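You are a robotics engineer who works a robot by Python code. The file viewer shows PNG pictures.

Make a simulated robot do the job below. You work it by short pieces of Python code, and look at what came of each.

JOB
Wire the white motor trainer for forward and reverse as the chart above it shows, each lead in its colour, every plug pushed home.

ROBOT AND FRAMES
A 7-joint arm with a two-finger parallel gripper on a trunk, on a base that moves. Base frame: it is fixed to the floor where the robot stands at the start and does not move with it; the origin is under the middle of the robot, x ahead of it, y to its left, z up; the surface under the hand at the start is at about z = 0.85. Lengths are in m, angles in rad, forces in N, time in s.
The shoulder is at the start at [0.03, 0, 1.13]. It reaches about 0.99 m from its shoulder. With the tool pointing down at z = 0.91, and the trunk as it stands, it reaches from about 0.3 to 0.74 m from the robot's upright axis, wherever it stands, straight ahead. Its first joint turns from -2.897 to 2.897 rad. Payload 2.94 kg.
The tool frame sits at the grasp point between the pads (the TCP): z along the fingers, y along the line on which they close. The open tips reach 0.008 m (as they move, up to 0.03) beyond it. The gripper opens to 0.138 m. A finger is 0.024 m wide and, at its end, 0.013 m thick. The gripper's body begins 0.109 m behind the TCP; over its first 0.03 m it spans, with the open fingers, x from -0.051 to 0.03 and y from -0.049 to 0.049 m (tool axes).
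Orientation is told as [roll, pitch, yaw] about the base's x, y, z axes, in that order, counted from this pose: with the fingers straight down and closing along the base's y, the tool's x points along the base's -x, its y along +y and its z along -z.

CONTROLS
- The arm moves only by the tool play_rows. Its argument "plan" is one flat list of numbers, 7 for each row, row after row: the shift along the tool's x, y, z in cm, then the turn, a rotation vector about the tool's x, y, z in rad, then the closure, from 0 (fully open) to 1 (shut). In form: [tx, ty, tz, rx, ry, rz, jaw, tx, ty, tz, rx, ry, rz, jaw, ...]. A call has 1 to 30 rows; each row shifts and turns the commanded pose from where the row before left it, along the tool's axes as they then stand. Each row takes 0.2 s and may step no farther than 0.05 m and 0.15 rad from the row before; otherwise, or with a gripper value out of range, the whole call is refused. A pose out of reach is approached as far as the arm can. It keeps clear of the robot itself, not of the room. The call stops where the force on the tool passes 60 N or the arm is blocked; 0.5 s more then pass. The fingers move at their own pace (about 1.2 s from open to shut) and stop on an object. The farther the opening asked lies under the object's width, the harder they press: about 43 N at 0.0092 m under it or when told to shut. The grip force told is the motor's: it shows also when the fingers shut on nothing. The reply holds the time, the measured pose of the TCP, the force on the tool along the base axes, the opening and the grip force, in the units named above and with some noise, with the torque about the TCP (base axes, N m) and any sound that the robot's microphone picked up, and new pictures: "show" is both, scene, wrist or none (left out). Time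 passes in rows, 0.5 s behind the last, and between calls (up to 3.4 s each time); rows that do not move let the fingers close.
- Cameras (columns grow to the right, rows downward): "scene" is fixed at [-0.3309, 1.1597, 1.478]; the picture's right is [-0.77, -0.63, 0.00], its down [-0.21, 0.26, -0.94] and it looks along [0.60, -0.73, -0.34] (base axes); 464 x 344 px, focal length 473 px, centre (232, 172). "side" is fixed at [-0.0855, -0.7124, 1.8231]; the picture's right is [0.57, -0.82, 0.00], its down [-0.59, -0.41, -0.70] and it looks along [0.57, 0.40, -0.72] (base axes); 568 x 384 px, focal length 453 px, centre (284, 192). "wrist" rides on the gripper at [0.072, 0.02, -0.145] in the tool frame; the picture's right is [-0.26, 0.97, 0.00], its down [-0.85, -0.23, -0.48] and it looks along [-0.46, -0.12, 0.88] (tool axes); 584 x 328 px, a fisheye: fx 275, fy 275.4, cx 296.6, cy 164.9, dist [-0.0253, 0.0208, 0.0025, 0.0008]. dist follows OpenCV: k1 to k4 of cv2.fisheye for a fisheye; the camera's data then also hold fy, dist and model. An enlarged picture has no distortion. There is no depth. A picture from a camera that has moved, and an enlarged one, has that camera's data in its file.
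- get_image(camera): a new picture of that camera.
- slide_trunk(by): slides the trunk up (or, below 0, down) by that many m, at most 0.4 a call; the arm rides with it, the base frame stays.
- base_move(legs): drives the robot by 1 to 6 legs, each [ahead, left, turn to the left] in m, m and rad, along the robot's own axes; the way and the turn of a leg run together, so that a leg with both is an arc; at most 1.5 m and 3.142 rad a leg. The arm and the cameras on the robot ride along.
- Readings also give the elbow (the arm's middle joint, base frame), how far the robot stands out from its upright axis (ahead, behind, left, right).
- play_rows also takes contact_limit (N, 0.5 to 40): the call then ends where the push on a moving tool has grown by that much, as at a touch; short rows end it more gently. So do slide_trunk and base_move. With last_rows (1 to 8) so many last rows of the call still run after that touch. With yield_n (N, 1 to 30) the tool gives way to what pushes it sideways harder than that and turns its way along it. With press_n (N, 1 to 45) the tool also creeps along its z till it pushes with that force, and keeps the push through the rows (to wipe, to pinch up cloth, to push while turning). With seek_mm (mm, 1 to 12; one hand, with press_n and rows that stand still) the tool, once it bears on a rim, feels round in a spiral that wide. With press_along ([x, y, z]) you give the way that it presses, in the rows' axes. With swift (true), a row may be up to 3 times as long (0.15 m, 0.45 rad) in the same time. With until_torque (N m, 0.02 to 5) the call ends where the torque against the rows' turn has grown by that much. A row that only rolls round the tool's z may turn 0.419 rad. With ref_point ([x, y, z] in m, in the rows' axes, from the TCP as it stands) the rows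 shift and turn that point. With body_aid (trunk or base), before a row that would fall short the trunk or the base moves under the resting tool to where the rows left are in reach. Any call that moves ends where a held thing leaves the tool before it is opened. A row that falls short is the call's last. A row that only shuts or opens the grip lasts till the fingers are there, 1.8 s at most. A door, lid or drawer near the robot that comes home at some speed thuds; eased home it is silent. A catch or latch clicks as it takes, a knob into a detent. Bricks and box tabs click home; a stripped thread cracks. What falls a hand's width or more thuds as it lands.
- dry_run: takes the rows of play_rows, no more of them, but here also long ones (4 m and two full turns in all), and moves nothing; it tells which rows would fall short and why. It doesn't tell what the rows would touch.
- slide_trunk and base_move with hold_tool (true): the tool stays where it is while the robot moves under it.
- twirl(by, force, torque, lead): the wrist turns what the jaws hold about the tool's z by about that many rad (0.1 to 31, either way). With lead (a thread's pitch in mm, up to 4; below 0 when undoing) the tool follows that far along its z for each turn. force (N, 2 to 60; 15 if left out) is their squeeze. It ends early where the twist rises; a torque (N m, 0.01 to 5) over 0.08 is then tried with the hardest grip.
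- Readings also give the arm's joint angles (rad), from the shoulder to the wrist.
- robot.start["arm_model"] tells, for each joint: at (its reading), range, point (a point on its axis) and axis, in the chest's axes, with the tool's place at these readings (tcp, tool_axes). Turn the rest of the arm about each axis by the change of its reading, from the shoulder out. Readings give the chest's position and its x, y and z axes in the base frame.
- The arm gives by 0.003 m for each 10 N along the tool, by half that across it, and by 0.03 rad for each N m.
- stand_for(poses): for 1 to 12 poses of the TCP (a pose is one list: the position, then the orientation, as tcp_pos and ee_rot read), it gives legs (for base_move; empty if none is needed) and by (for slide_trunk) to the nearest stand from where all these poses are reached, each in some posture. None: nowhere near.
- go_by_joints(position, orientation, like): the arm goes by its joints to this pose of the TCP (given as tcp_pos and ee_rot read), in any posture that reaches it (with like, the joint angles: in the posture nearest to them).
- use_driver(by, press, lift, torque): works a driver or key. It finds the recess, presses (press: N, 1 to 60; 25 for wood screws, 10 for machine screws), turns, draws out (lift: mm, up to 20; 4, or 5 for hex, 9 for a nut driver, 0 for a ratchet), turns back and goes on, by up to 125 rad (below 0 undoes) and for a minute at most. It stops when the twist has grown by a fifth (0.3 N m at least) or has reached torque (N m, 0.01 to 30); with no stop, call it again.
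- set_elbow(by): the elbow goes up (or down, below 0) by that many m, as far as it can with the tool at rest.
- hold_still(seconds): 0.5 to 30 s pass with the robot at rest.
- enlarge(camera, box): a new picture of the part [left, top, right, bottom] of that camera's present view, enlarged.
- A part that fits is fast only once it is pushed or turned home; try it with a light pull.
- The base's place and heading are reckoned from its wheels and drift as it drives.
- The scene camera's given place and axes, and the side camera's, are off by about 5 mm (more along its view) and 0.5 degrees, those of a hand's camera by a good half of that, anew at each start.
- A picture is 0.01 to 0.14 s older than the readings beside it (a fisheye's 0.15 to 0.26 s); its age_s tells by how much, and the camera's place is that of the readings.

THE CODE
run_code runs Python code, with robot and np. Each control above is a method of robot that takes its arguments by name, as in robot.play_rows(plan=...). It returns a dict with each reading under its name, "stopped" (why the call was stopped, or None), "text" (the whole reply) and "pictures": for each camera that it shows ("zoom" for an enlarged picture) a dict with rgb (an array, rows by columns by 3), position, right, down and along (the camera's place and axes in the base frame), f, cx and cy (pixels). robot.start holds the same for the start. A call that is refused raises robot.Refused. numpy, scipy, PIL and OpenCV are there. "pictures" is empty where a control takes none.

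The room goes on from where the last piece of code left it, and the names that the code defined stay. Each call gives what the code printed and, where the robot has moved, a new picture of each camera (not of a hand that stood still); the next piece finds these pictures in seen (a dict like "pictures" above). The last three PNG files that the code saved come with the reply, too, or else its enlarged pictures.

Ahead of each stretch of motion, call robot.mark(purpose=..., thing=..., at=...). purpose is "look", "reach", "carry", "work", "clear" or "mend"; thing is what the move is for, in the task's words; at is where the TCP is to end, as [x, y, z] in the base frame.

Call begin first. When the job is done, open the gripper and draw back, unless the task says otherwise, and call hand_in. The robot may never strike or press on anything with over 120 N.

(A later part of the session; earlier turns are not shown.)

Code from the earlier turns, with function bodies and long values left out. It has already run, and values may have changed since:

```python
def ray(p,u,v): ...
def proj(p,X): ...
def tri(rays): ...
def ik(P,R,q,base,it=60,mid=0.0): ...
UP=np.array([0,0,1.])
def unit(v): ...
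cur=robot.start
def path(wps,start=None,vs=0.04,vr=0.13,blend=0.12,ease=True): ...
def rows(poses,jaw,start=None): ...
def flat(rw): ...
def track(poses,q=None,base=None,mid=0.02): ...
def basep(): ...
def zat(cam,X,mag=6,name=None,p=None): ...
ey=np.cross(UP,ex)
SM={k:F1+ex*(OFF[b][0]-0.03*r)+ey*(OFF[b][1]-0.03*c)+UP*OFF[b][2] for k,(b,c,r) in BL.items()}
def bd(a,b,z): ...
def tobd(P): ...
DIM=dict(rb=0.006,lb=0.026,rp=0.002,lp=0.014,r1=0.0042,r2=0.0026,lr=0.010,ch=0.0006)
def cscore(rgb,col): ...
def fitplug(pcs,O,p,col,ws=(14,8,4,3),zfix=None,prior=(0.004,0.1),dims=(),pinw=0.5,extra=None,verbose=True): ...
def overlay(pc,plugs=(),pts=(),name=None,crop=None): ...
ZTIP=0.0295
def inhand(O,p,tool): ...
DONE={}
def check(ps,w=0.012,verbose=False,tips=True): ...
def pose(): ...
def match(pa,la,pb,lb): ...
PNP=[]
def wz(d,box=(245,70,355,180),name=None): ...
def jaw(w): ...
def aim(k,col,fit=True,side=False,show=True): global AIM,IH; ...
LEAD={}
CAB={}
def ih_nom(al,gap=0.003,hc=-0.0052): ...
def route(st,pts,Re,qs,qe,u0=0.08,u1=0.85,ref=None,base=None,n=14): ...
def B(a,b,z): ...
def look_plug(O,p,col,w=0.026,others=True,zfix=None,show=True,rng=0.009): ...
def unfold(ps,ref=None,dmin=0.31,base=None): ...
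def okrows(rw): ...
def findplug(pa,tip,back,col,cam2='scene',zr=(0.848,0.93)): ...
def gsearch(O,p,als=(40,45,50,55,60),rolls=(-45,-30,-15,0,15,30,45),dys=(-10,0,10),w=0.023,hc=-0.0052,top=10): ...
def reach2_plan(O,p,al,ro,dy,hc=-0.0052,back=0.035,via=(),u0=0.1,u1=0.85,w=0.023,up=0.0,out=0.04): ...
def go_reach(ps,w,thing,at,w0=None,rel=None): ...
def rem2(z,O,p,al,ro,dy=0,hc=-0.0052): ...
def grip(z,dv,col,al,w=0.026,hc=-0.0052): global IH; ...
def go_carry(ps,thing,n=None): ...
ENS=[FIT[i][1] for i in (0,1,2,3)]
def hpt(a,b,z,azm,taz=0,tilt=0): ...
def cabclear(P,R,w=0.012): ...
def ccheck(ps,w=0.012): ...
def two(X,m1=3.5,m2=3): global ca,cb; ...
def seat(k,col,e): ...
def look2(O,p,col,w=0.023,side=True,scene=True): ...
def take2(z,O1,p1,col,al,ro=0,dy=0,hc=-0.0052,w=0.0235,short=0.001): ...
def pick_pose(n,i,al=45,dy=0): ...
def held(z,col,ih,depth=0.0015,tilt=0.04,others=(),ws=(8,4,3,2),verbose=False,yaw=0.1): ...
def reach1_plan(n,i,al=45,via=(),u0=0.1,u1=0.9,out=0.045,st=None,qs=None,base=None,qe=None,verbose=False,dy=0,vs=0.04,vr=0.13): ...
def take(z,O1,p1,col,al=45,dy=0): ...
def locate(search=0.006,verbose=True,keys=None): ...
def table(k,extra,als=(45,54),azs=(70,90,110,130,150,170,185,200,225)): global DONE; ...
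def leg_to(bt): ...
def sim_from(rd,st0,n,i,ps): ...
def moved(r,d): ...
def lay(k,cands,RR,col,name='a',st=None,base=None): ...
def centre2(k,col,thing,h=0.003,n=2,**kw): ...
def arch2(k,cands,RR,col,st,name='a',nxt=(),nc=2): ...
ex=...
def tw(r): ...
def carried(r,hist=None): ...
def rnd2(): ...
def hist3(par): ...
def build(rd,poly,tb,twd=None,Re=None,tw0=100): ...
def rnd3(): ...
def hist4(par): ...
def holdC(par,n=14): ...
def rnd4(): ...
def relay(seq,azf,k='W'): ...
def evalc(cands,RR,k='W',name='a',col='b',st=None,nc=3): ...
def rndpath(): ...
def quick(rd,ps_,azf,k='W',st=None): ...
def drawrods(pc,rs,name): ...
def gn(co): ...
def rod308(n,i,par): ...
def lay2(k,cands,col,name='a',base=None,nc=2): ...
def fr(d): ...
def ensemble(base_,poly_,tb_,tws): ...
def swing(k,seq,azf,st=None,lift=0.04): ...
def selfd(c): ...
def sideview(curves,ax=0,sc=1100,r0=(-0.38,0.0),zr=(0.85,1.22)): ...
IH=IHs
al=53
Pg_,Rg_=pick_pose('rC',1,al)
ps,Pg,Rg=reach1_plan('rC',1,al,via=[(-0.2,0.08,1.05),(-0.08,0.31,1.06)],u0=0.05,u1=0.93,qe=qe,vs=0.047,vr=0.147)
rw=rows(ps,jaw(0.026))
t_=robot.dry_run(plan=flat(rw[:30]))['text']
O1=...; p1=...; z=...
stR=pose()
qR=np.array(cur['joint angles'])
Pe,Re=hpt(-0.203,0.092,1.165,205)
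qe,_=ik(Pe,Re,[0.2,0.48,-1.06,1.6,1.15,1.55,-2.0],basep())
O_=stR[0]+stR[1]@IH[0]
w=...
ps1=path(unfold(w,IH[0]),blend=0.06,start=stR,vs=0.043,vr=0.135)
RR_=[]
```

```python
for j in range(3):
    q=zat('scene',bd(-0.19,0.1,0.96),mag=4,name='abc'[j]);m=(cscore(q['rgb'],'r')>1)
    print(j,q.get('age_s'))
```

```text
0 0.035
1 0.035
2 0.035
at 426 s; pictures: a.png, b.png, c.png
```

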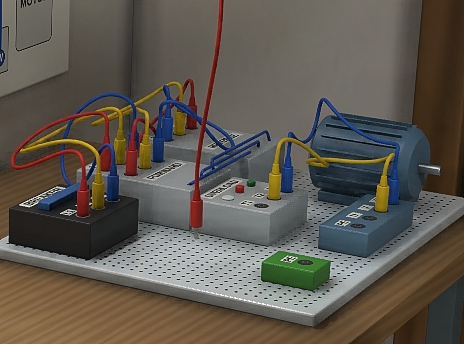

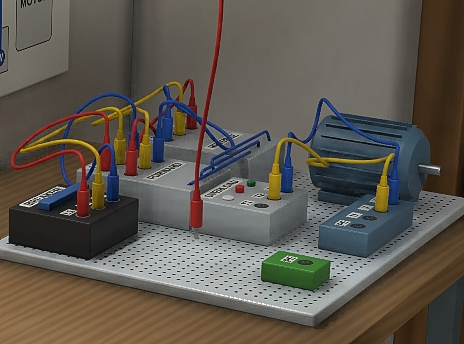

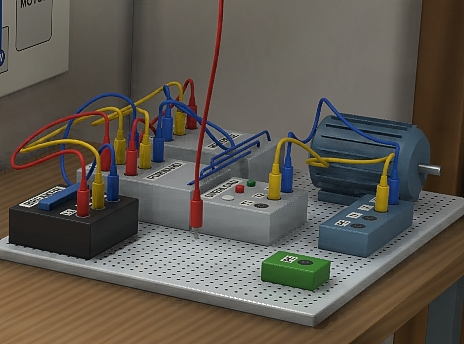

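```python
q=zat('scene',bd(-0.19,0.1,0.96),mag=4,name='a');cb=zat('side',bd(-0.19,0.1,0.93),mag=5,name='b')
```

```text
at 426 s; pictures: a.png, b.png
```

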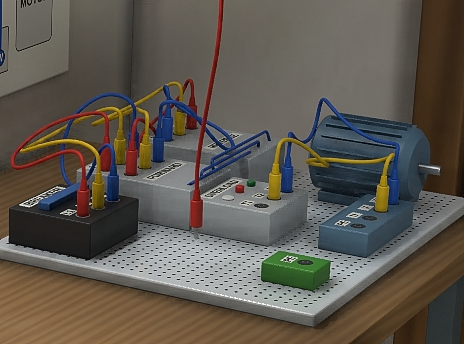

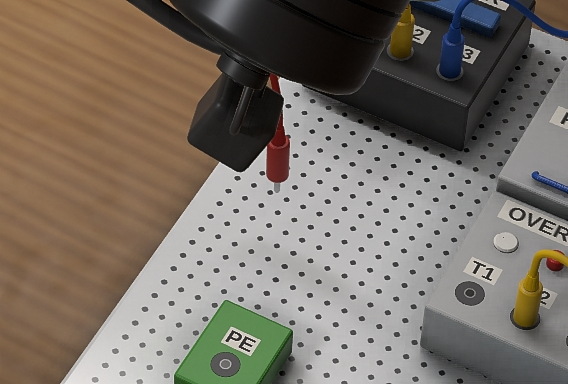

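```python
Of,pf=findplug(cb,(277,194),(281,128),'r',zr=(0.87,0.96))
stH=pose()
c_=[(RR_,stH,[(-0.207,0.085,1.125,204),(-0.2,0.025,1.06,198),(-0.187,0.006,0.985,189)],187),
(RR_,stH,[(-0.215,0.07,1.125,204),(-0.205,0.015,1.06,198),(-0.19,0.004,0.985,189)],187),
(RR_,stH,[(-0.22,0.06,1.14,204),(-0.215,0.04,1.07,198),(-0.195,0.012,0.985,189)],187),
(RR_,stH,[(-0.215,0.05,1.14,204),(-0.205,0.0,1.07,198),(-0.19,0.0,0.99,189)],187)]
res=lay2('T1',c_,'r')
```

```text
plug [ 0.5599 -0.322   0.9061] [-0.0127 -0.0281 -0.9995] n [43, 42] med 0.27 {}
bd [-0.1638  0.1166  0.9061] az -119.8 el -88.2
[(-0.207, 0.085, 1.125, 204), (-0.2, 0.025, 1.06, 198), (-0.187, 0.006, 0.985, 189)] 187 8
    [-0.168  0.153  0.867] [-0.53  0.83 -0.16] [ 0.015 45.     0.   ] 0.016
    [-0.163  0.192  0.853] [-0.31  0.92 -0.23] [ 0.013 45.     0.   ] 0.016
    [-0.166  0.1    0.865] [-0.71  0.42 -0.57] [ 0.015 45.     0.   ] 0.016
    [-0.166  0.171  0.865] [-0.4   0.91 -0.14] [ 0.015 45.     0.   ] 0.016
[(-0.215, 0.07, 1.125, 204), (-0.205, 0.015, 1.06, 198), (-0.19, 0.004, 0.985, 189)] 187 8
    [-0.178  0.097  0.867] [-0.82  0.43 -0.36] [ 0.015 45.     0.   ] 0.016
    [-0.179  0.107  0.867] [-0.81  0.56 -0.18] [ 0.012 52.     0.   ] 0.016
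    [-0.174  0.088  0.864] [-0.74  0.33 -0.59] [ 0.015 45.     0.   ] 0.016
    [-0.174  0.14   0.867] [-0.52  0.84 -0.16] [ 0.015 45.     0.   ] 0.016
[(-0.22, 0.06, 1.14, 204), (-0.215, 0.04, 1.07, 198), (-0.195, 0.012, 0.985, 189)] 187 8
    [-0.186  0.087  0.867] [-0.87  0.34 -0.35] [ 0.015 45.     0.   ] 0.016
    [-0.185  0.101  0.867] [-0.88  0.42 -0.22] [ 0.012 52.     0.   ] 0.016
    [-0.18   0.083  0.865] [-0.79  0.24 -0.57] [ 0.015 45.     0.   ] 0.016
    [-0.188  0.092  0.863] [-0.88  0.11 -0.46] [ 0.015 45.     0.   ] 0.016
[(-0.215, 0.05, 1.14, 204), (-0.205, 0.0, 1.07, 198), (-0.19, 0.0, 0.99, 189)] 187 8
    [-0.18   0.073  0.862] [-0.84  0.25 -0.49] [ 0.015 45.     0.   ] 0.016
    [-0.18   0.089  0.862] [-0.83  0.34 -0.44] [ 0.015 45.     0.   ] 0.016
    [-0.174  0.059  0.859] [-0.64  0.06 -0.77] [ 0.011 45.    30.   ] 0.016
    [-0.183  0.084  0.859] [-0.82  0.2  -0.54] [ 0.015 45.     0.   ] 0.016
at 426 s; pictures: b.png, a.png
```

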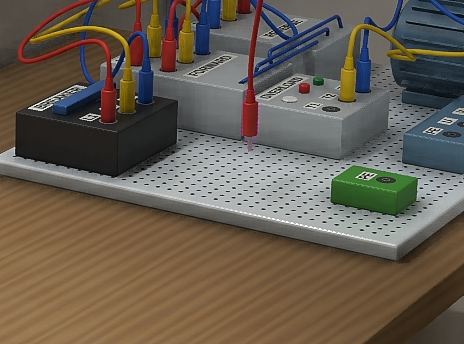

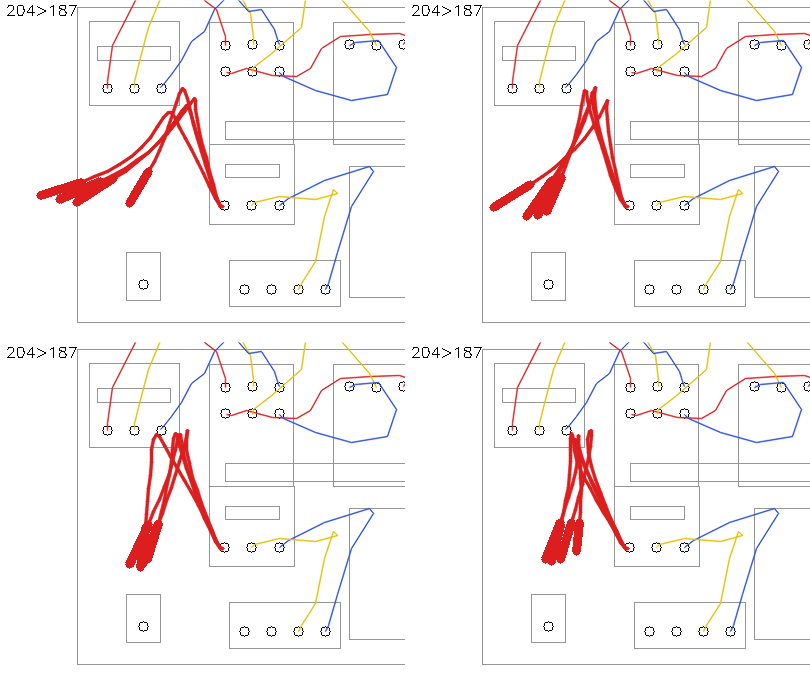

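```python
cT=tobd(SM['T1']);seqR=[(-0.208,0.083,1.125,204),(-0.2,0.024,1.06,198),(-0.187,0.008,0.985,189),(cT[0]-0.001,cT[1]+0.003,cT[2]+0.052,187),(cT[0],cT[1]+0.002,cT[2]+0.03,187)]
p2=path(path([hpt(*s) for s in seqR],vs=0.02,vr=0.06),blend=0.03);check(p2[1:]);ccheck(p2)
if go_carry(p2,'red plug to T1'):
    e=aim('T1','r',fit=False);cb=zat('side',bd(-0.14,0.06,0.89),mag=4,name='c')
```

```text
rows 7 ik 0.0 q_end [ 0.42  0.85 -0.87  1.95  1.8   1.35 -2.37] max dq 0.1 min clear 6 (0.0063, 'plugT2', (0.012, -0.019, 0.03)) end (0.0063, 'plugT2', (0.012, -0.019, 0.03))
  cables 7 (0.012, 'y3', (0.0, -0.019, 0.03)) end (0.012, 'y3', (0.0, -0.019, 0.03))
t 428.3 tcp [ 0.5424 -0.4297  0.9575] rot [ 0.013 -0.926  0.229] F [0.5, 0.7, -0.3] w 0.012 gf 42.5 
 q [0.419, 0.86, -0.876, 1.944, 1.81, 1.356, -2.365] stop None
sockets 2 T1 U adj [-0.0003  0.0006  0.0002  0.0001 -0.0001 -0.0014] rms px 0.0
arcs {'T1': 48, 'T2': 34, 'T3': 34, 'U': 48, 'V': 33, 'W': 19, 'L3': 20, 'G5': 19, 'L2': 17, 'L1': 22} adj [-0.0003  0.0008  0.0003 -0.0011  0.0004 -0.0021] med px 0.23
IH (array([ 0.0088, -0.0003,  0.0387]), array([ 0.7989, -0.0055,  0.6015])) tip-socket mm [ 0.1  2.1 14.1] axis [-0.001  0.001 -1.   ]
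at 429 s; pictures: scene, wrist, side, a.png, b.png, c.png
```

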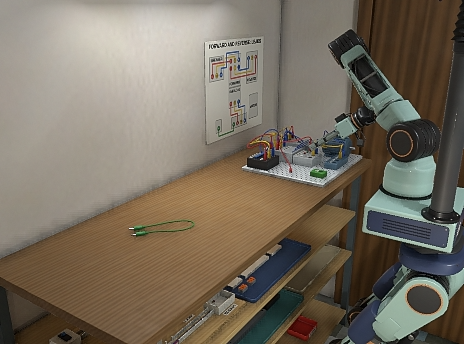

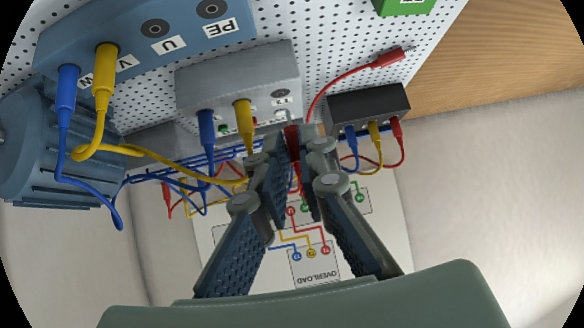

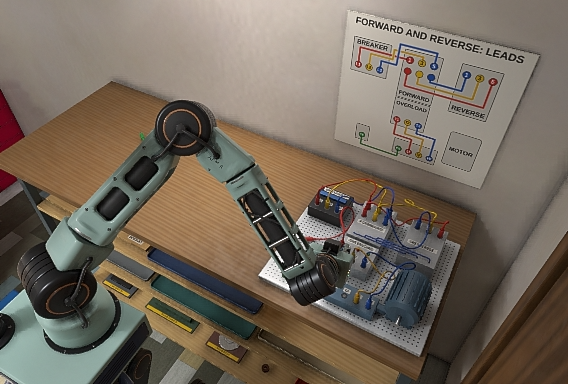

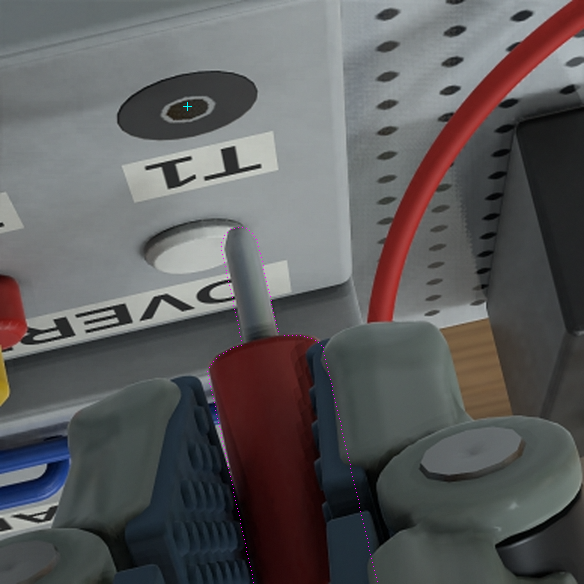

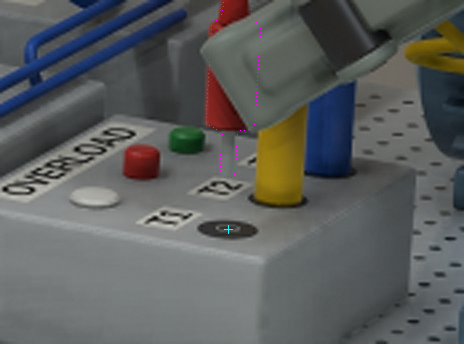

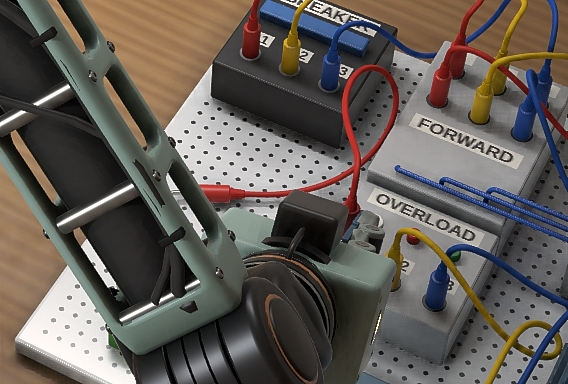

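```python
IH=(np.array([0.0089,-0.0002,0.0388]),unit(np.array([0.7989,-0.004,0.6015])))
e=aim('T1','r',fit=False,show=False);e=centre2('T1','r','red plug into T1',h=0.003,n=2)
```

```text
sockets 2 T1 U adj [-0.0003  0.0005  0.0002  0.0001 -0.0001 -0.0013] rms px 0.0
arcs {'T1': 48, 'T2': 34, 'T3': 34, 'U': 48, 'V': 33, 'W': 19, 'L3': 20, 'G5': 19, 'L2': 17, 'L1': 21} adj [-0.0003  0.0008  0.0003 -0.001   0.0004 -0.0021] med px 0.23
IH (array([ 0.0089, -0.0002,  0.0388]), array([ 0.7989, -0.004 ,  0.6015])) tip-socket mm [ 0.2  2.2 14. ] axis [-0.001  0.003 -1.   ]
t 429.3 tcp [ 0.5413 -0.4309  0.9468] rot [ 0.013 -0.926  0.226] F [0.2, 0.4, -0.1] w 0.012 gf 43.1 
 q [0.433, 0.883, -0.86, 1.941, 1.824, 1.36, -2.384] stop None
sockets 3 T1 PM U adj [ 0.0006  0.0007  0.0019 -0.0003  0.0002  0.0015] rms px 0.01
arcs {'T1': 48, 'T2': 34, 'T3': 34, 'PM': 48, 'U': 48, 'V': 33, 'W': 16, 'L3': 18, 'L2': 15, 'L1': 20} adj [ 0.0006  0.0008  0.002  -0.0012  0.0006  0.001 ] med px 0.25
IH (array([ 0.0089, -0.0002,  0.0388]), array([ 0.7989, -0.004 ,  0.6015])) tip-socket mm [-1.3  2.   4.4] axis [-0.002  0.005 -1.   ]
at 429 s; pictures: scene, wrist, side, a.png, b.png
```

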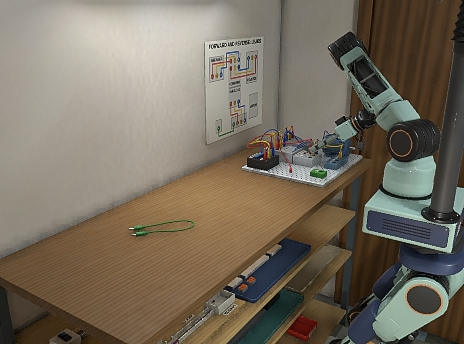

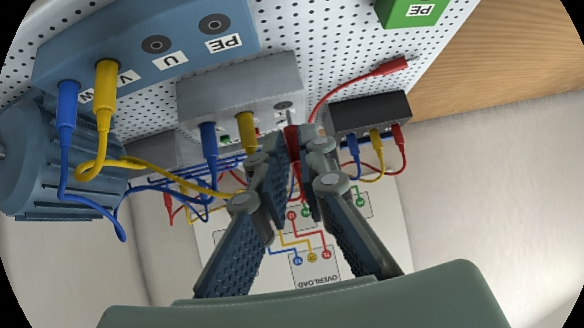

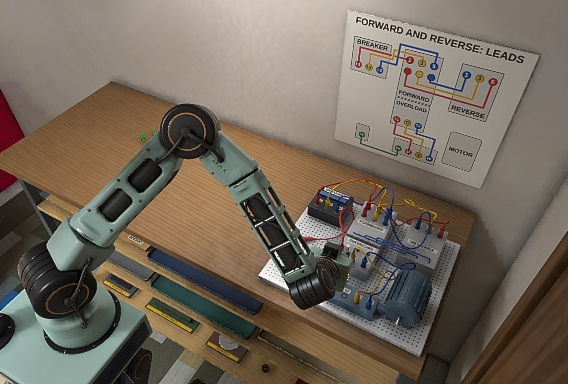

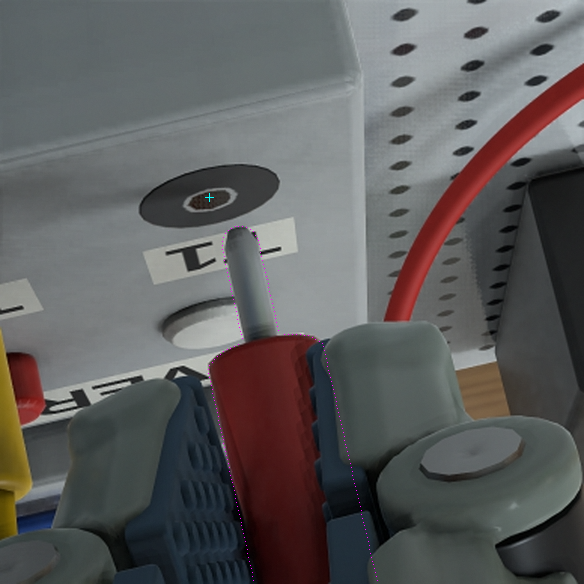

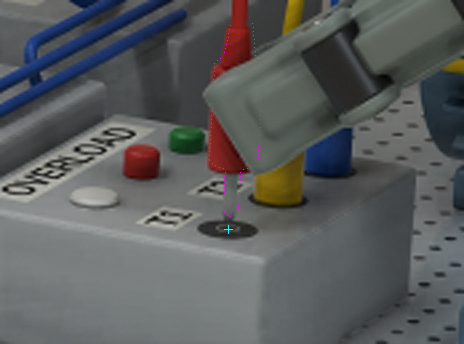

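```python
ok=seat('T1','r',e)
```

```text
t 429.8 tcp [ 0.5428 -0.4303  0.9431] rot [ 0.014 -0.925  0.227] F [-0.5, 0.3, 0.3] w 0.012 gf 42.7 
 q [0.436, 0.89, -0.855, 1.936, 1.827, 1.36, -2.386] stop None
sockets 3 T1 PM U adj [ 0.0003 -0.0003  0.0013  0.0007  0.0017  0.0016] rms px 0.07
arcs {'T1': 46, 'T2': 34, 'T3': 34, 'PM': 48, 'U': 48, 'V': 33, 'W': 18, 'L3': 17, 'L2': 15, 'L1': 22} adj [ 0.0004 -0.0004  0.0014  0.0013  0.0026  0.0018] med px 0.23
IH (array([ 0.0089, -0.0002,  0.0388]), array([ 0.7989, -0.004 ,  0.6015])) tip-socket mm [-0.  -0.1  1. ] axis [-0.002  0.005 -1.   ]
t 431.3 tcp [ 0.5411 -0.4313  0.9388] rot [ 0.007 -0.93   0.23 ] F [2.6, -2.0, 2.9] w 0.012 gf 42.8 
 q [0.443, 0.901, -0.846, 1.937, 1.843, 1.361, -2.402] stop None
sockets 3 T1 PM U adj [ 0.0007  0.0002 -0.0005  0.0005  0.0007  0.0023] rms px 0.04
arcs {'T1': 46, 'T2': 34, 'T3': 34, 'PM': 48, 'U': 48, 'V': 33, 'W': 16, 'L3': 16, 'G5': 19, 'L2': 14, 'L1': 19} adj [ 0.0007  0.0002 -0.0005  0.0002  0.0008  0.0023] med px 0.28
IH (array([ 0.0089, -0.0002,  0.0388]), array([ 0.7989, -0.004 ,  0.6015])) tip-socket mm [ 0.  -0.1 -3.9] axis [ 0.005  0.001 -1.   ]
t 433.1 tcp [ 0.5411 -0.431   0.9265] rot [ 0.    -0.943  0.244] F [0.5, -1.8, 14.4] w 0.012 gf 42.3 
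 q [0.463, 0.927, -0.826, 1.93, 1.866, 1.372, -2.435] stop None
['heard: snap']
pull 0.0107 [2.33, -2.47, -4.26] []
sockets 3 PM U PE adj [ 0.0005  0.0004  0.0005  0.0019  0.0002 -0.0002] rms px 0.06
arcs {'T1': 28, 'T2': 34, 'T3': 34, 'PM': 48, 'U': 48, 'V': 33, 'PE': 48, 'W': 31, 'L3': 13, 'G1': 11, 'G5': 13, 'L2': 14, 'L1': 17} adj [0.0006 0.0004 0.0005 0.0019 0.0004 0.0001] med px 0.27
IH (array([ 0.0089, -0.0002,  0.0388]), array([ 0.7989, -0.004 ,  0.6015])) tip-socket mm [ -0.5  -0.1 -14. ] axis [-0.005 -0.001 -1.   ]
HOME
at 434 s; pictures: scene, wrist, side, a.png, b.png
```

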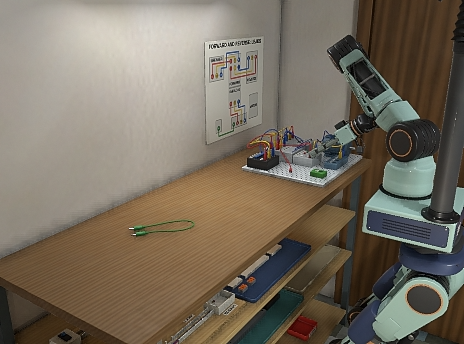

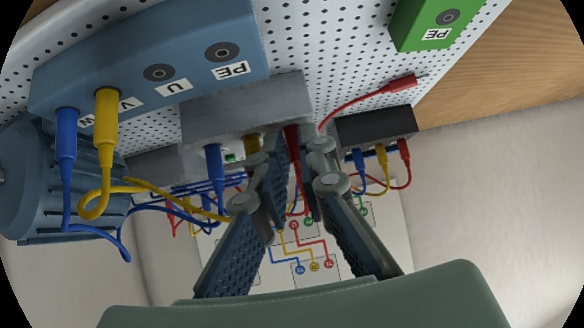

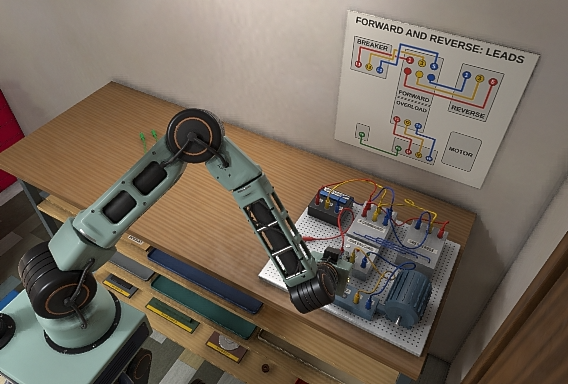

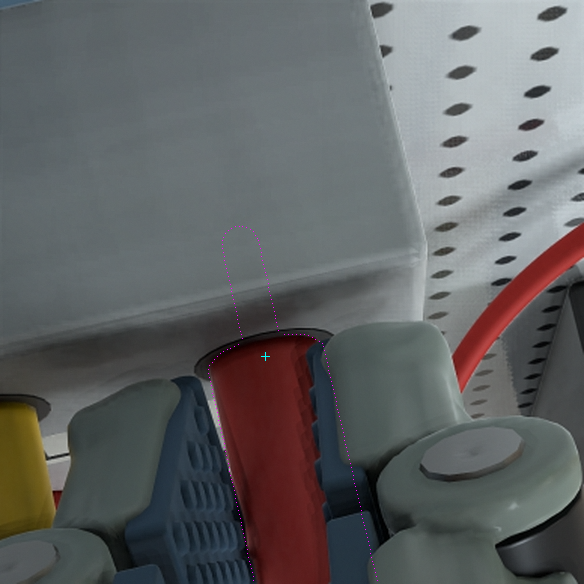

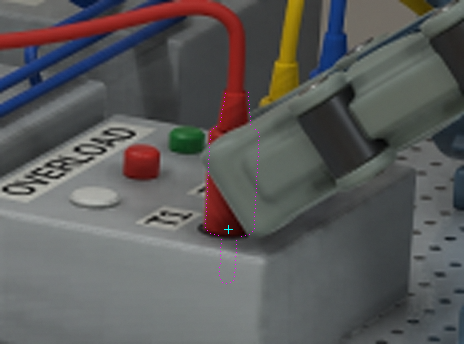

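```python
D0=dict(DONE);d=PNP[-1][1];zw=wz(d,(330,40,440,150),name='c')
ca=zat('scene',bd(-0.13,0.06,0.90),mag=7,name='a');cb=zat('side',bd(-0.13,0.07,0.89),mag=6,name='b')
```

```text
at 434 s; pictures: c.png, a.png, b.png
```

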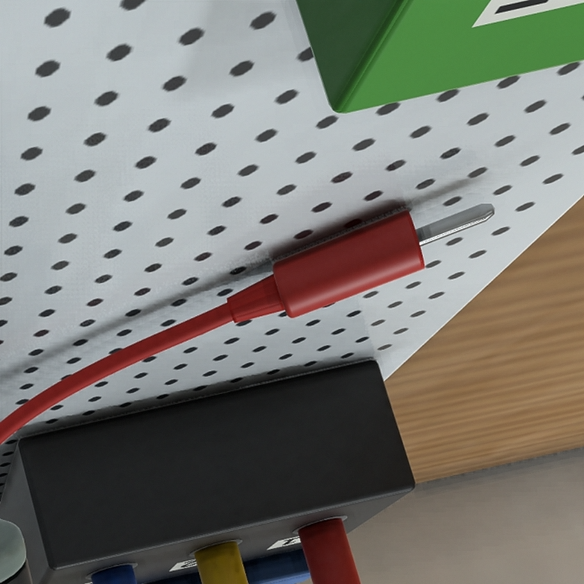

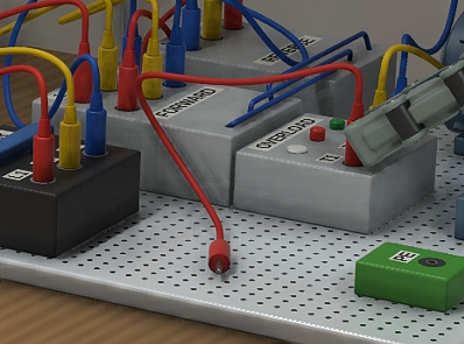

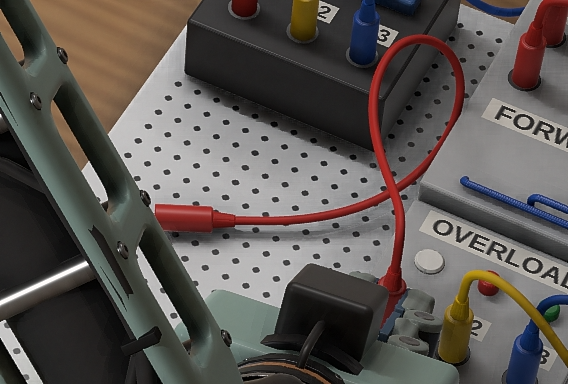

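```python
T_=tri([ray(zw,494,210),ray(ca,222,277)]);B_=tri([ray(zw,230,310),ray(ca,219,232),ray(cb,236,221)]);print(T_,B_)
pf=unit(T_[0]-B_[0]);Of,pf=fitplug([zw,ca,cb],T_[0]-pf*DIM['lp'],pf,'r',ws=(8,5,3,2));print(tobd(Of),np.degrees(np.arctan2(pf@ey,pf@ex)),np.degrees(np.arcsin(pf[2])))
overlay(zw,[(Of,pf)],name='a')
la=[(358,85),(350,68),(320,68),(280,77),(240,81),(200,80),(165,75),(143,75),(138,90),(150,115),(175,155),(200,195),(217,222)]
lb=np.array([(395,270),(399,225),(392,190),(378,140),(374,100),(385,60),(415,39),(445,50),(460,85),(450,125),(420,170),(385,197),(330,216),(280,221),(238,221)],float)
cR=match(ca,la,cb,lb);print(cR.round(3))
out=gsearch(Of,pf,top=8);table('U',[],als=(45,50),azs=(65,80,90,110,130))
```

```text
(array([ 0.5605, -0.3056,  0.8667]), [0.001740873501571, 0.0017408735015710568]) (array([ 0.5875, -0.3486,  0.8702]), [0.0024412571120181374, 0.003543262178116301, 0.0012157244757863594])
plug [ 0.5689 -0.317   0.8678] [-0.5287  0.8488  0.0027] n [205, 25, 57] med 0.41 {}
[-0.1544  0.1207  0.8678] 116.46004103125424 0.15219964093991595
[[-0.177  0.     0.944]
 [-0.173  0.003  0.954]
 [-0.158  0.012  0.954]
 [-0.139  0.024  0.949]
 [-0.12   0.035  0.946]
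 [-0.099  0.044  0.945]
 [-0.078  0.045  0.945]
 [-0.063  0.043  0.941]
 [-0.053  0.031  0.928]
 [-0.056  0.021  0.911]
 [-0.075  0.023  0.89 ]
 [-0.098  0.035  0.873]
 [-0.122  0.061  0.869]]
(0.009, 60, 0, 0, (0.0334, 'plugL3', (-0.012, 0.041, -0.06)), (0.0007, 'board'), 0.686)
(0.008, 55, 0, -10, (0.0218, 'plugT2', (-0.051, -0.05, -0.109)), (0.0007, 'board'), 0.69)
(0.007, 60, 0, -10, (0.0304, 'plugT1', (-0.051, -0.05, -0.109)), (0.0007, 'board'), 0.673)
(0.007, 60, 0, 10, (0.0307, 'plugL2', (-0.012, 0.041, -0.06)), (0.0007, 'board'), 0.697)
(-0.0012, 55, 0, 0, (0.0241, 'plugG1', (-0.051, 0.05, -0.109)), (0.0007, 'board'), 0.706)
(-0.0059, 55, -15, 0, (0.0115, 'plugT1', (-0.012, -0.041, -0.08)), (-0.0055, 'board'), 0.679)
(-0.006, 50, 0, -10, (0.0153, 'plugT2', (-0.051, -0.05, -0.109)), (0.0007, 'board'), 0.707)
(-0.0064, 60, -15, 0, (0.0147, 'plugT2', (-0.051, -0.05, -0.109)), (-0.0055, 'board'), 0.657)
U []
   45 65:15plugV/0.51 80:18plugV/0.46 90:19plugV/0.42 110:16plugV/0.37 130:10plugV/0.34
   50 65:15plugV/0.51 80:18plugV/0.45 90:19plugV/0.42 110:16plugV/0.35 130:10plugV/0.33
at 434 s; pictures: a.png
```

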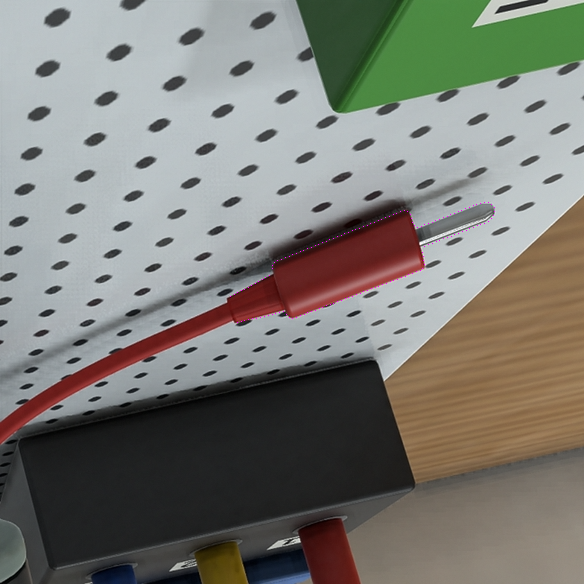

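```python
T1b=tobd(SM['T1'])+[0,0,0.036];polyR=np.r_[[T1b],cR,[tobd(Of-pf*0.036)]];polyR[9:11,1]+=0.006;CAB['r3']=(polyR,'r');print('len',np.linalg.norm(np.diff(polyR,axis=0),axis=1).sum())
table('U',[],als=(55,58),azs=(65,80,90,100,110))
for al,dy,up in ((55,0,0.6),(55,-5,0.6),(57,-3,0.5),(53,-8,0.7)):
    print(al,dy);ps,Pg,Rg=reach2_plan(Of,pf,al,0,dy,via=[(-0.215,0.04,0.99),(-0.185,0.09,0.985)],u0=0.15,u1=0.9,up=up,back=0.032);ccheck(ps[2:],0.023);print('  grip',cabclear(Pg,Rg,0.023))
    p3=ps+[(Pg,Rg)];Q,E=track(p3,mid=0.0);print('  ',Q[-1].round(2),E.max().round(4),robot.dry_run(plan=flat(rows(p3,jaw(0.023))))['text'][:150])
```

```text
len 0.30867699428241424
U []
   55 65:14plugV/0.52 80:18plugV/0.45 90:19plugV/0.41 100:18plugV/0.37 110:16plugV/0.35
   58 65:14plugV/0.52 80:18mb/0.45 90:18mb/0.41 100:18mb/0.37 110:16plugV/0.34
55 0
rows 20 ik 0.01 q_end [ 0.53  1.37 -0.65  0.44  0.86  2.    0.38] max dq 0.19 min clear 0 (0.0141, 'plugT2', (-0.012, -0.024, 0.03)) end (0.0326, 'board', (-0.012, -0.012, 0.03))
approach (0.0241, 'plugG1', (-0.051, 0.05, -0.109))
  cables 2 (0.017, 'r3', (-0.012, -0.024, 0.03)) end (0.022, 'r3', (-0.012, -0.041, -0.06))
  grip (0.007, 'r3', (-0.012, -0.041, -0.08))
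   [ 0.52  1.4  -0.65  0.49  0.85  1.94  0.34] 0.01 every row is in reach
55 -5
rows 20 ik 0.0029 q_end [ 0.47  1.35 -0.85  0.57  1.05  1.98  0.36] max dq 0.17 min clear 0 (0.0141, 'plugT2', (-0.012, -0.024, 0.03)) end (0.0326, 'board', (-0.012, 0.012, 0.03))
approach (0.0252, 'plugG1', (-0.051, 0.05, -0.109))
  cables 2 (0.018, 'r3', (-0.012, -0.024, 0.03)) end (0.023, 'r3', (-0.014, 0.012, -0.043))
  grip (0.011, 'r3', (-0.012, 0.012, 0.016))
   [ 0.46  1.39 -0.85  0.6   1.05  1.93  0.33] 0.0029 every row is in reach
57 -3
rows 19 ik 0.0009 q_end [ 0.42  1.36 -0.96  0.61  1.11  1.98  0.29] max dq 0.17 min clear 0 (0.0145, 'plugT2', (-0.012, -0.024, 0.03)) end (0.0325, 'board', (-0.012, -0.012, 0.03))
approach (0.028, 'plugG1', (-0.051, 0.05, -0.109))
  cables 2 (0.018, 'r3', (-0.012, -0.024, 0.03)) end (0.024, 'r3', (-0.014, 0.012, -0.043))
  grip (0.012, 'r3', (-0.012, 0.012, 0.016))
   [ 0.4   1.39 -0.96  0.66  1.11  1.93  0.26] 0.0009 every row is in reach
53 -8
rows 20 ik 0.0034 q_end [ 0.51  1.36 -0.78  0.55  1.03  1.99  0.42] max dq 0.18 min clear 0 (0.0142, 'plugT2', (-0.012, -0.024, 0.03)) end (0.0327, 'board', (-0.012, -0.012, 0.03))
approach (0.0218, 'plugT2', (-0.051, -0.05, -0.109))
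  cables 2 (0.018, 'r3', (-0.012, -0.024, 0.03)) end (0.022, 'r3', (-0.014, 0.012, -0.043))
  grip (0.006, 'r3', (-0.012, 0.041, -0.08))
   [ 0.5   1.4  -0.78  0.57  1.03  1.94  0.4 ] 0.0034 every row is in reach
at 434 s; pictures: scene, wrist, side
```

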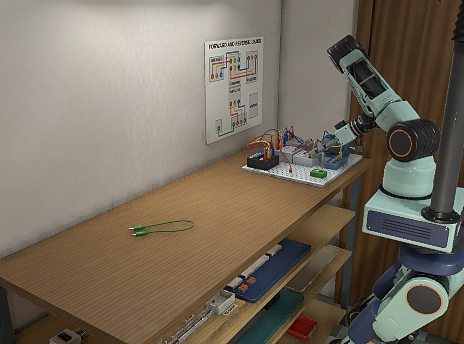

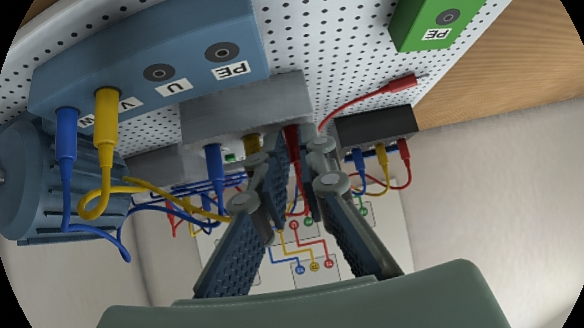

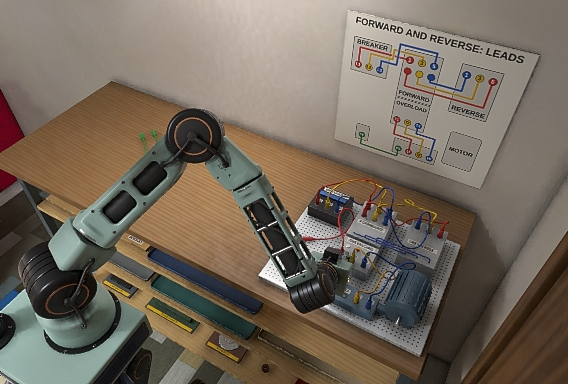

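```python
ps,Pg,Rg=reach2_plan(Of,pf,57,0,-3,via=[(-0.215,0.04,0.99),(-0.185,0.09,0.985)],u0=0.15,u1=0.9,up=0.55,back=0.03)
go_reach(ps,0.023,'free plug of the red lead',Pg,w0=0.018,rel='red plug in T1')
z,O1,p1=look2(Of,pf,'r')
```

```text
rows 19 ik 0.0001 q_end [ 0.41  1.36 -0.99  0.63  1.13  1.98  0.28] max dq 0.17 min clear 0 (0.0145, 'plugT2', (-0.012, -0.024, 0.03)) end (0.0306, 'board', (-0.012, -0.012, 0.03))
approach (0.028, 'plugG1', (-0.051, 0.05, -0.109))
t 439.5 tcp [ 0.5918 -0.327   0.9278] rot [ 0.005  0.577 -1.041] F [0.2, -0.6, -1.0] w 0.0233 gf 0.0 
 q [0.452, 1.29, -0.75, 0.653, 0.913, 1.911, 0.318] stop None
sockets 3 PE PM U adj [ 0.0024 -0.0028 -0.0017 -0.0001 -0.0001 -0.0033] rms px 0.04
arcs {'L2': 17, 'L3': 18, 'L1': 21, 'PE': 46, 'PM': 48, 'U': 48} adj [ 0.0025 -0.0028 -0.0019 -0.0003  0.0006 -0.0032] med px 0.19
plug [ 0.569  -0.3168  0.8677] [-0.5324  0.8465 -0.0026] n [148, 48, 21] med 0.39 {}
moved mm [ 0.1  0.2 -0.2] az 116.7 el -0.1
at 440 s; pictures: scene, wrist, side, a.png, b.png
```

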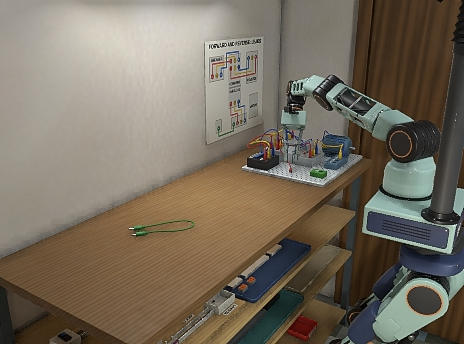

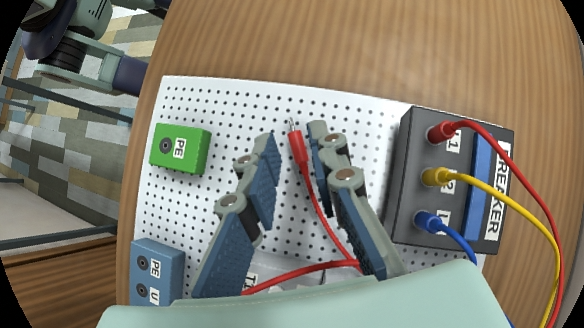

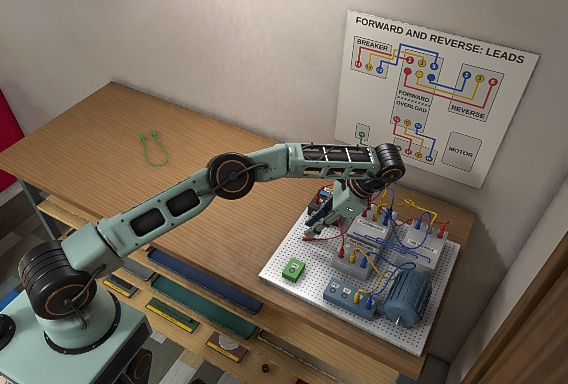

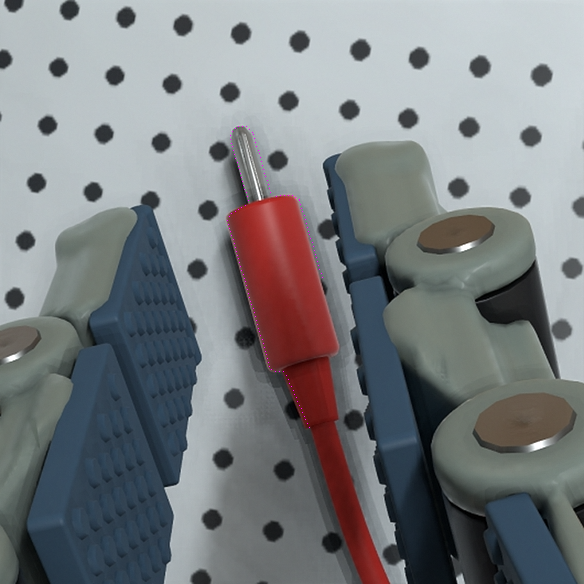

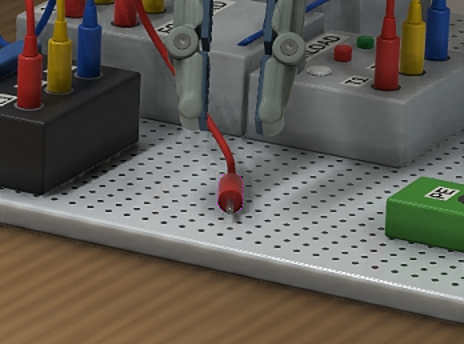

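```python
ok=take2(z,O1,p1,'r',57,dy=-3,hc=-0.0052,short=0.0015)
```

```text
t 440.5 tcp [ 0.5911 -0.3268  0.8987] rot [ 0.005  0.577 -1.034] F [-0.1, -0.1, 0.1] w 0.0233 gf 0.0 
 q [0.447, 1.323, -0.737, 0.672, 0.908, 1.866, 0.295] stop None
sockets 3 PE PM U adj [ 0.0029 -0.0011  0.0009 -0.0004 -0.0001  0.0013] rms px 0.04
arcs {'L2': 20, 'L3': 19, 'L1': 25, 'PE': 45, 'PM': 48, 'U': 41} adj [ 0.003  -0.0015  0.0009  0.0003  0.0004  0.0002] med px 0.22
plug [ 0.5686 -0.317   0.8676] [-0.5272  0.8497  0.0061] n [187, 27, 20] med 0.44 {}
moved mm [-0.4 -0.1 -0. ] az 116.4 el 0.3
remaining mm [-1.2 -0.7 -4.2] in tool [-2.4 -1.4  3.4] rot [ 0.001  0.007 -0.009]
not gripped
at 441 s; pictures: scene, wrist, side, a.png, b.png
```

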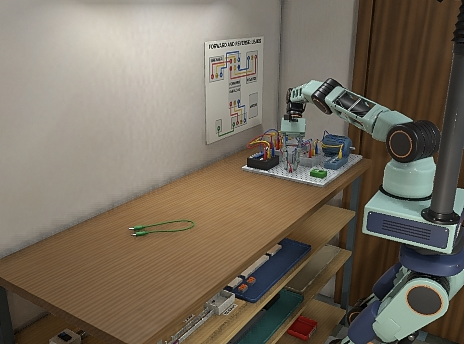

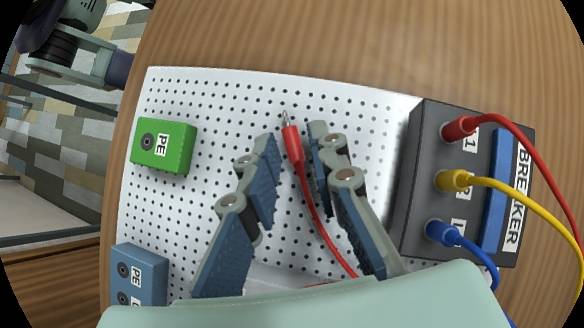

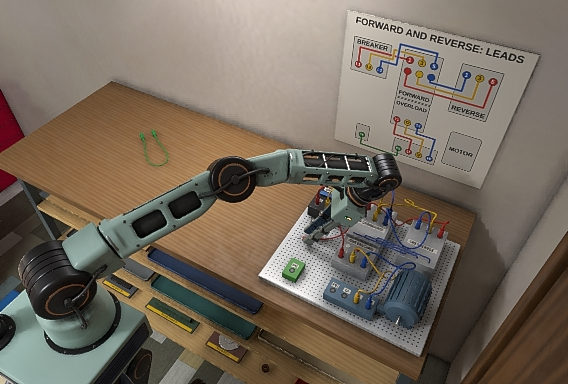

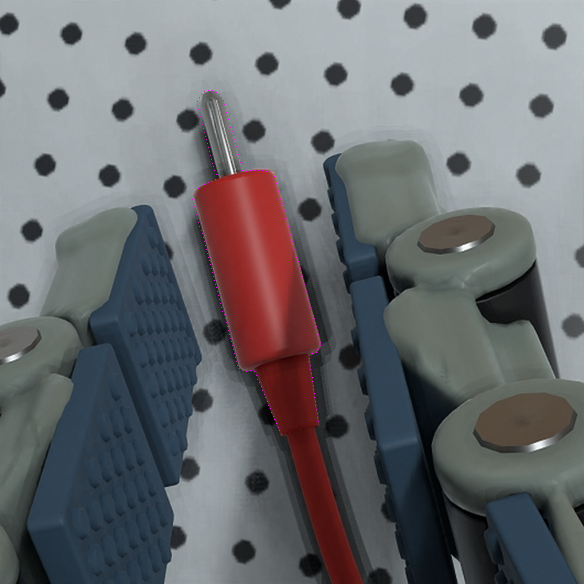

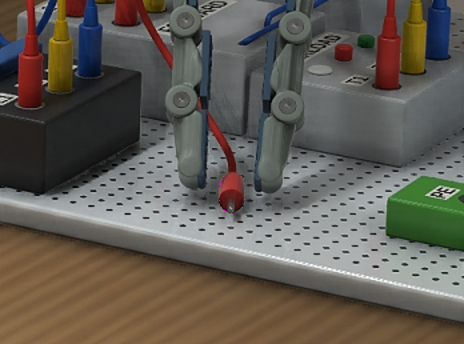

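```python
z,O1,p1=look2(O1,p1,'r');dv=rem2(z,O1,p1,57,0,-3);dv[2]+=0.0005
grip(z,dv,'r',57,w=0.0235,hc=-0.0052)
```

```text
sockets 3 PE PM U adj [ 0.0029 -0.0012  0.0009 -0.0004 -0.0001  0.0012] rms px 0.04
arcs {'L2': 20, 'L3': 19, 'L1': 24, 'PE': 43, 'PM': 48, 'U': 41} adj [ 0.003  -0.0015  0.0009  0.0003  0.0003  0.0002] med px 0.22
plug [ 0.5686 -0.317   0.8677] [-0.5273  0.8497  0.0055] n [186, 27, 20] med 0.43 {}
moved mm [-0.4 -0.1  0. ] az 116.4 el 0.3
remaining mm [-1.2 -0.7 -4.1] in tool [-2.4 -1.4  3.4] rot [ 0.001  0.007 -0.009]
t 441.4 tcp [ 0.5924 -0.3268  0.897 ] rot [ 0.004  0.577 -1.034] F [-0.3, 0.1, -0.1] w 0.0121 gf 42.9 
 q [0.452, 1.33, -0.735, 0.661, 0.909, 1.864, 0.297] stop None
plug [ 0.5689 -0.3145  0.8686] [-0.4889  0.8723  0.0015] n [134] med 0.0 {}
IH (array([ 0.011, -0.   ,  0.038]), array([0.8387, 0.0005, 0.5446])) nominal (array([0.0102, 0.    , 0.0377]), array([0.8387, 0.    , 0.5446]))
at 441 s; pictures: scene, wrist, side, b.png, a.png
```

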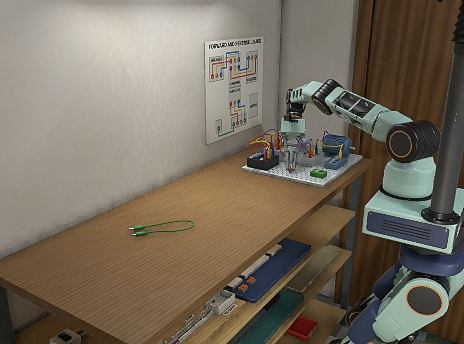

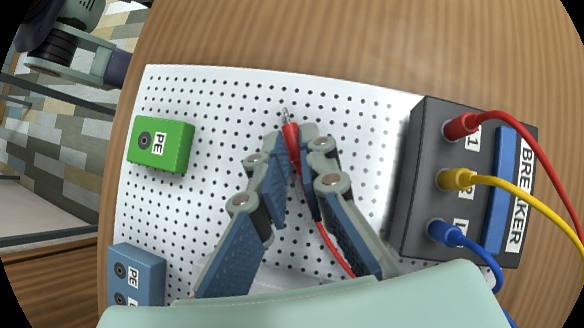

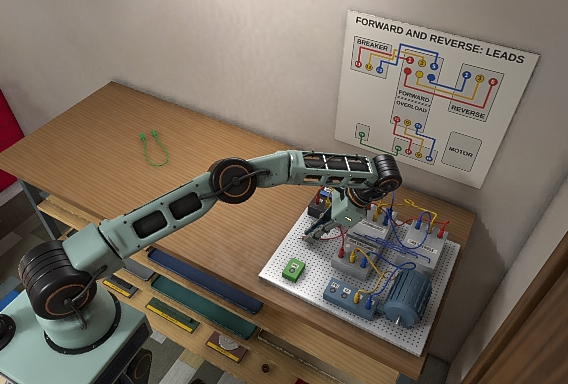

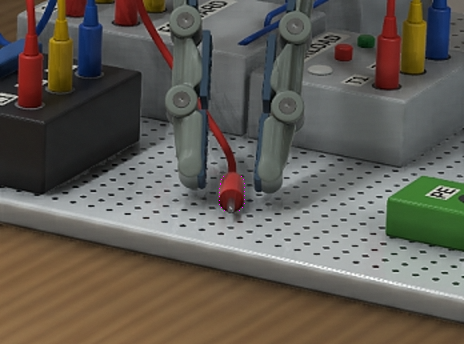

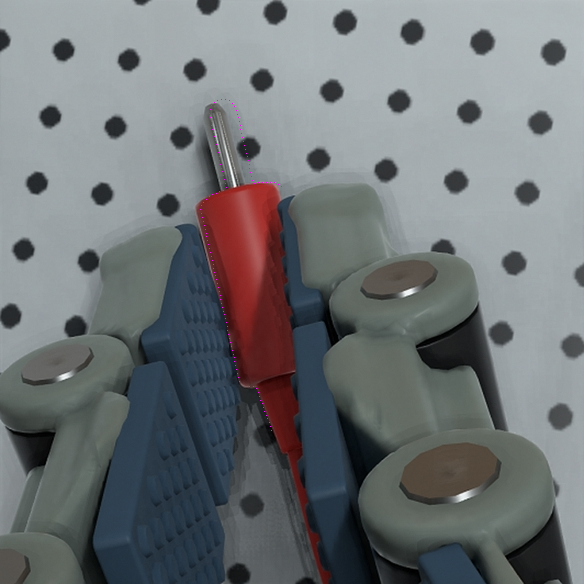

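```python
d=locate();zz=wz(d,(262,95,322,185));P,R=zz['tool'];V=[zz,zat('side',O1,mag=12),zat('scene',O1,mag=14)]
for q in V: q['occ']=(P,R,0.012)
O2,p2=fitplug(V[:1],O1,p1,'r',ws=(14,8,4),prior=(0.002,0.1),pinw=1.0,extra=lambda O_,p_:[(O_[2]-O1[2])/0.0003]*20+[p_[2]/0.01]*20)
O2,p2=fitplug(V,O2,p2,'r',ws=(4,3,2),pinw=1.0,extra=lambda O_,p_:[(O_[2]-O1[2])/0.0003]*10+[p_[2]/0.01]*10)
ih=inhand(O2,p2,zz['tool']);print(ih,ih_nom(57));
for nm,cn in (('lead corner',[0.012,0,ZTIP]),('low corner',[-0.012,0,ZTIP])):
    v=np.array(cn)-ih[0];hh=unit(np.cross([0,1,0],ih[1]));hh=hh if hh[2]<0 else -hh;print(nm,'along',round(v@ih[1]*1e3,1),'above axis',round(v@hh*1e3,1))
overlay(V[0],[(O2,p2)],name='a');overlay(V[1],[(O2,p2)],name='b');overlay(V[2],[(O2,p2)],name='c');print(ZTIP)
```

```text
sockets 3 PE PM U adj [ 0.0017 -0.0009 -0.0002 -0.0005 -0.0001  0.0009] rms px 0.07
arcs {'L2': 21, 'L3': 22, 'L1': 23, 'PE': 46, 'PM': 48, 'U': 37} adj [ 0.0018 -0.0009 -0.0005 -0.0011  0.0009  0.0008] med px 0.22
plug [ 0.5687 -0.3166  0.8677] [-0.5649  0.8252  0.0002] n [137] med 0.63 {}
plug [ 0.5687 -0.3166  0.8677] [-0.5643  0.8256 -0.0002] n [115, 57, 19] med 0.8 {}
(array([ 0.0108, -0.002 ,  0.0383]), array([ 0.835 , -0.0874,  0.5432])) (array([0.0102, 0.    , 0.0377]), array([0.8387, 0.    , 0.5446]))
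lead corner along -3.9 above axis 8.0
low corner along -24.0 above axis -5.1
0.0295
at 441 s; pictures: a.png, b.png, c.png
```

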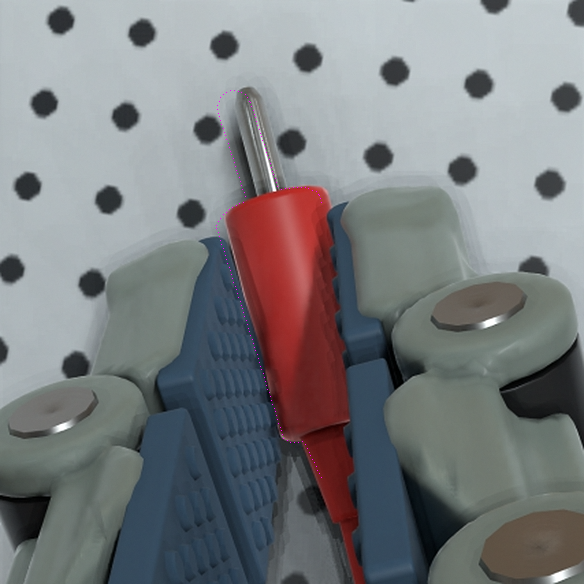

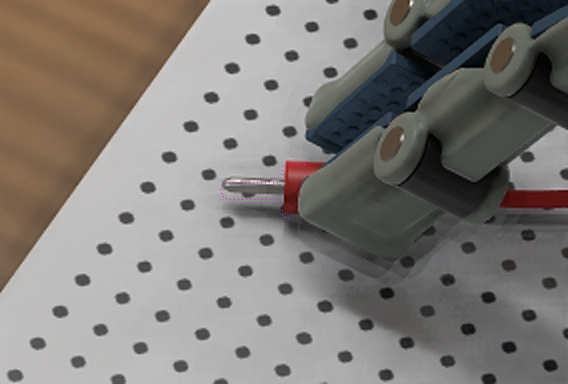

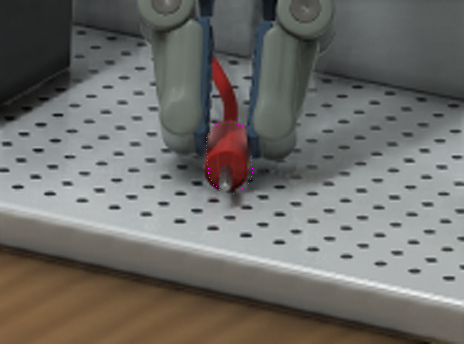

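```python
ih1=(np.array([0.0108,-0.0008,0.0383]),unit(np.array([0.837,-0.04,0.544])))
O2,p2=held(zz,'r',ih1,depth=0.0005,tilt=0.01,ws=(5,3,2),verbose=True,yaw=0.3);ih=inhand(O2,p2,zz['tool']);print(ih);overlay(zz,[(O2,p2)],name='a')
tipl=ih[0]+ih[1]*DIM['lp'];print(proj(zz,P+R@tipl))
```

```text
plug [ 0.5699 -0.316   0.8677] [-0.5225  0.8526  0.0001] n [177] med 0.01 {}
(array([ 0.0108, -0.0007,  0.0383]), array([ 0.8377, -0.0377,  0.5448]))
[[246.1872  87.0772]]
at 441 s; pictures: a.png
```

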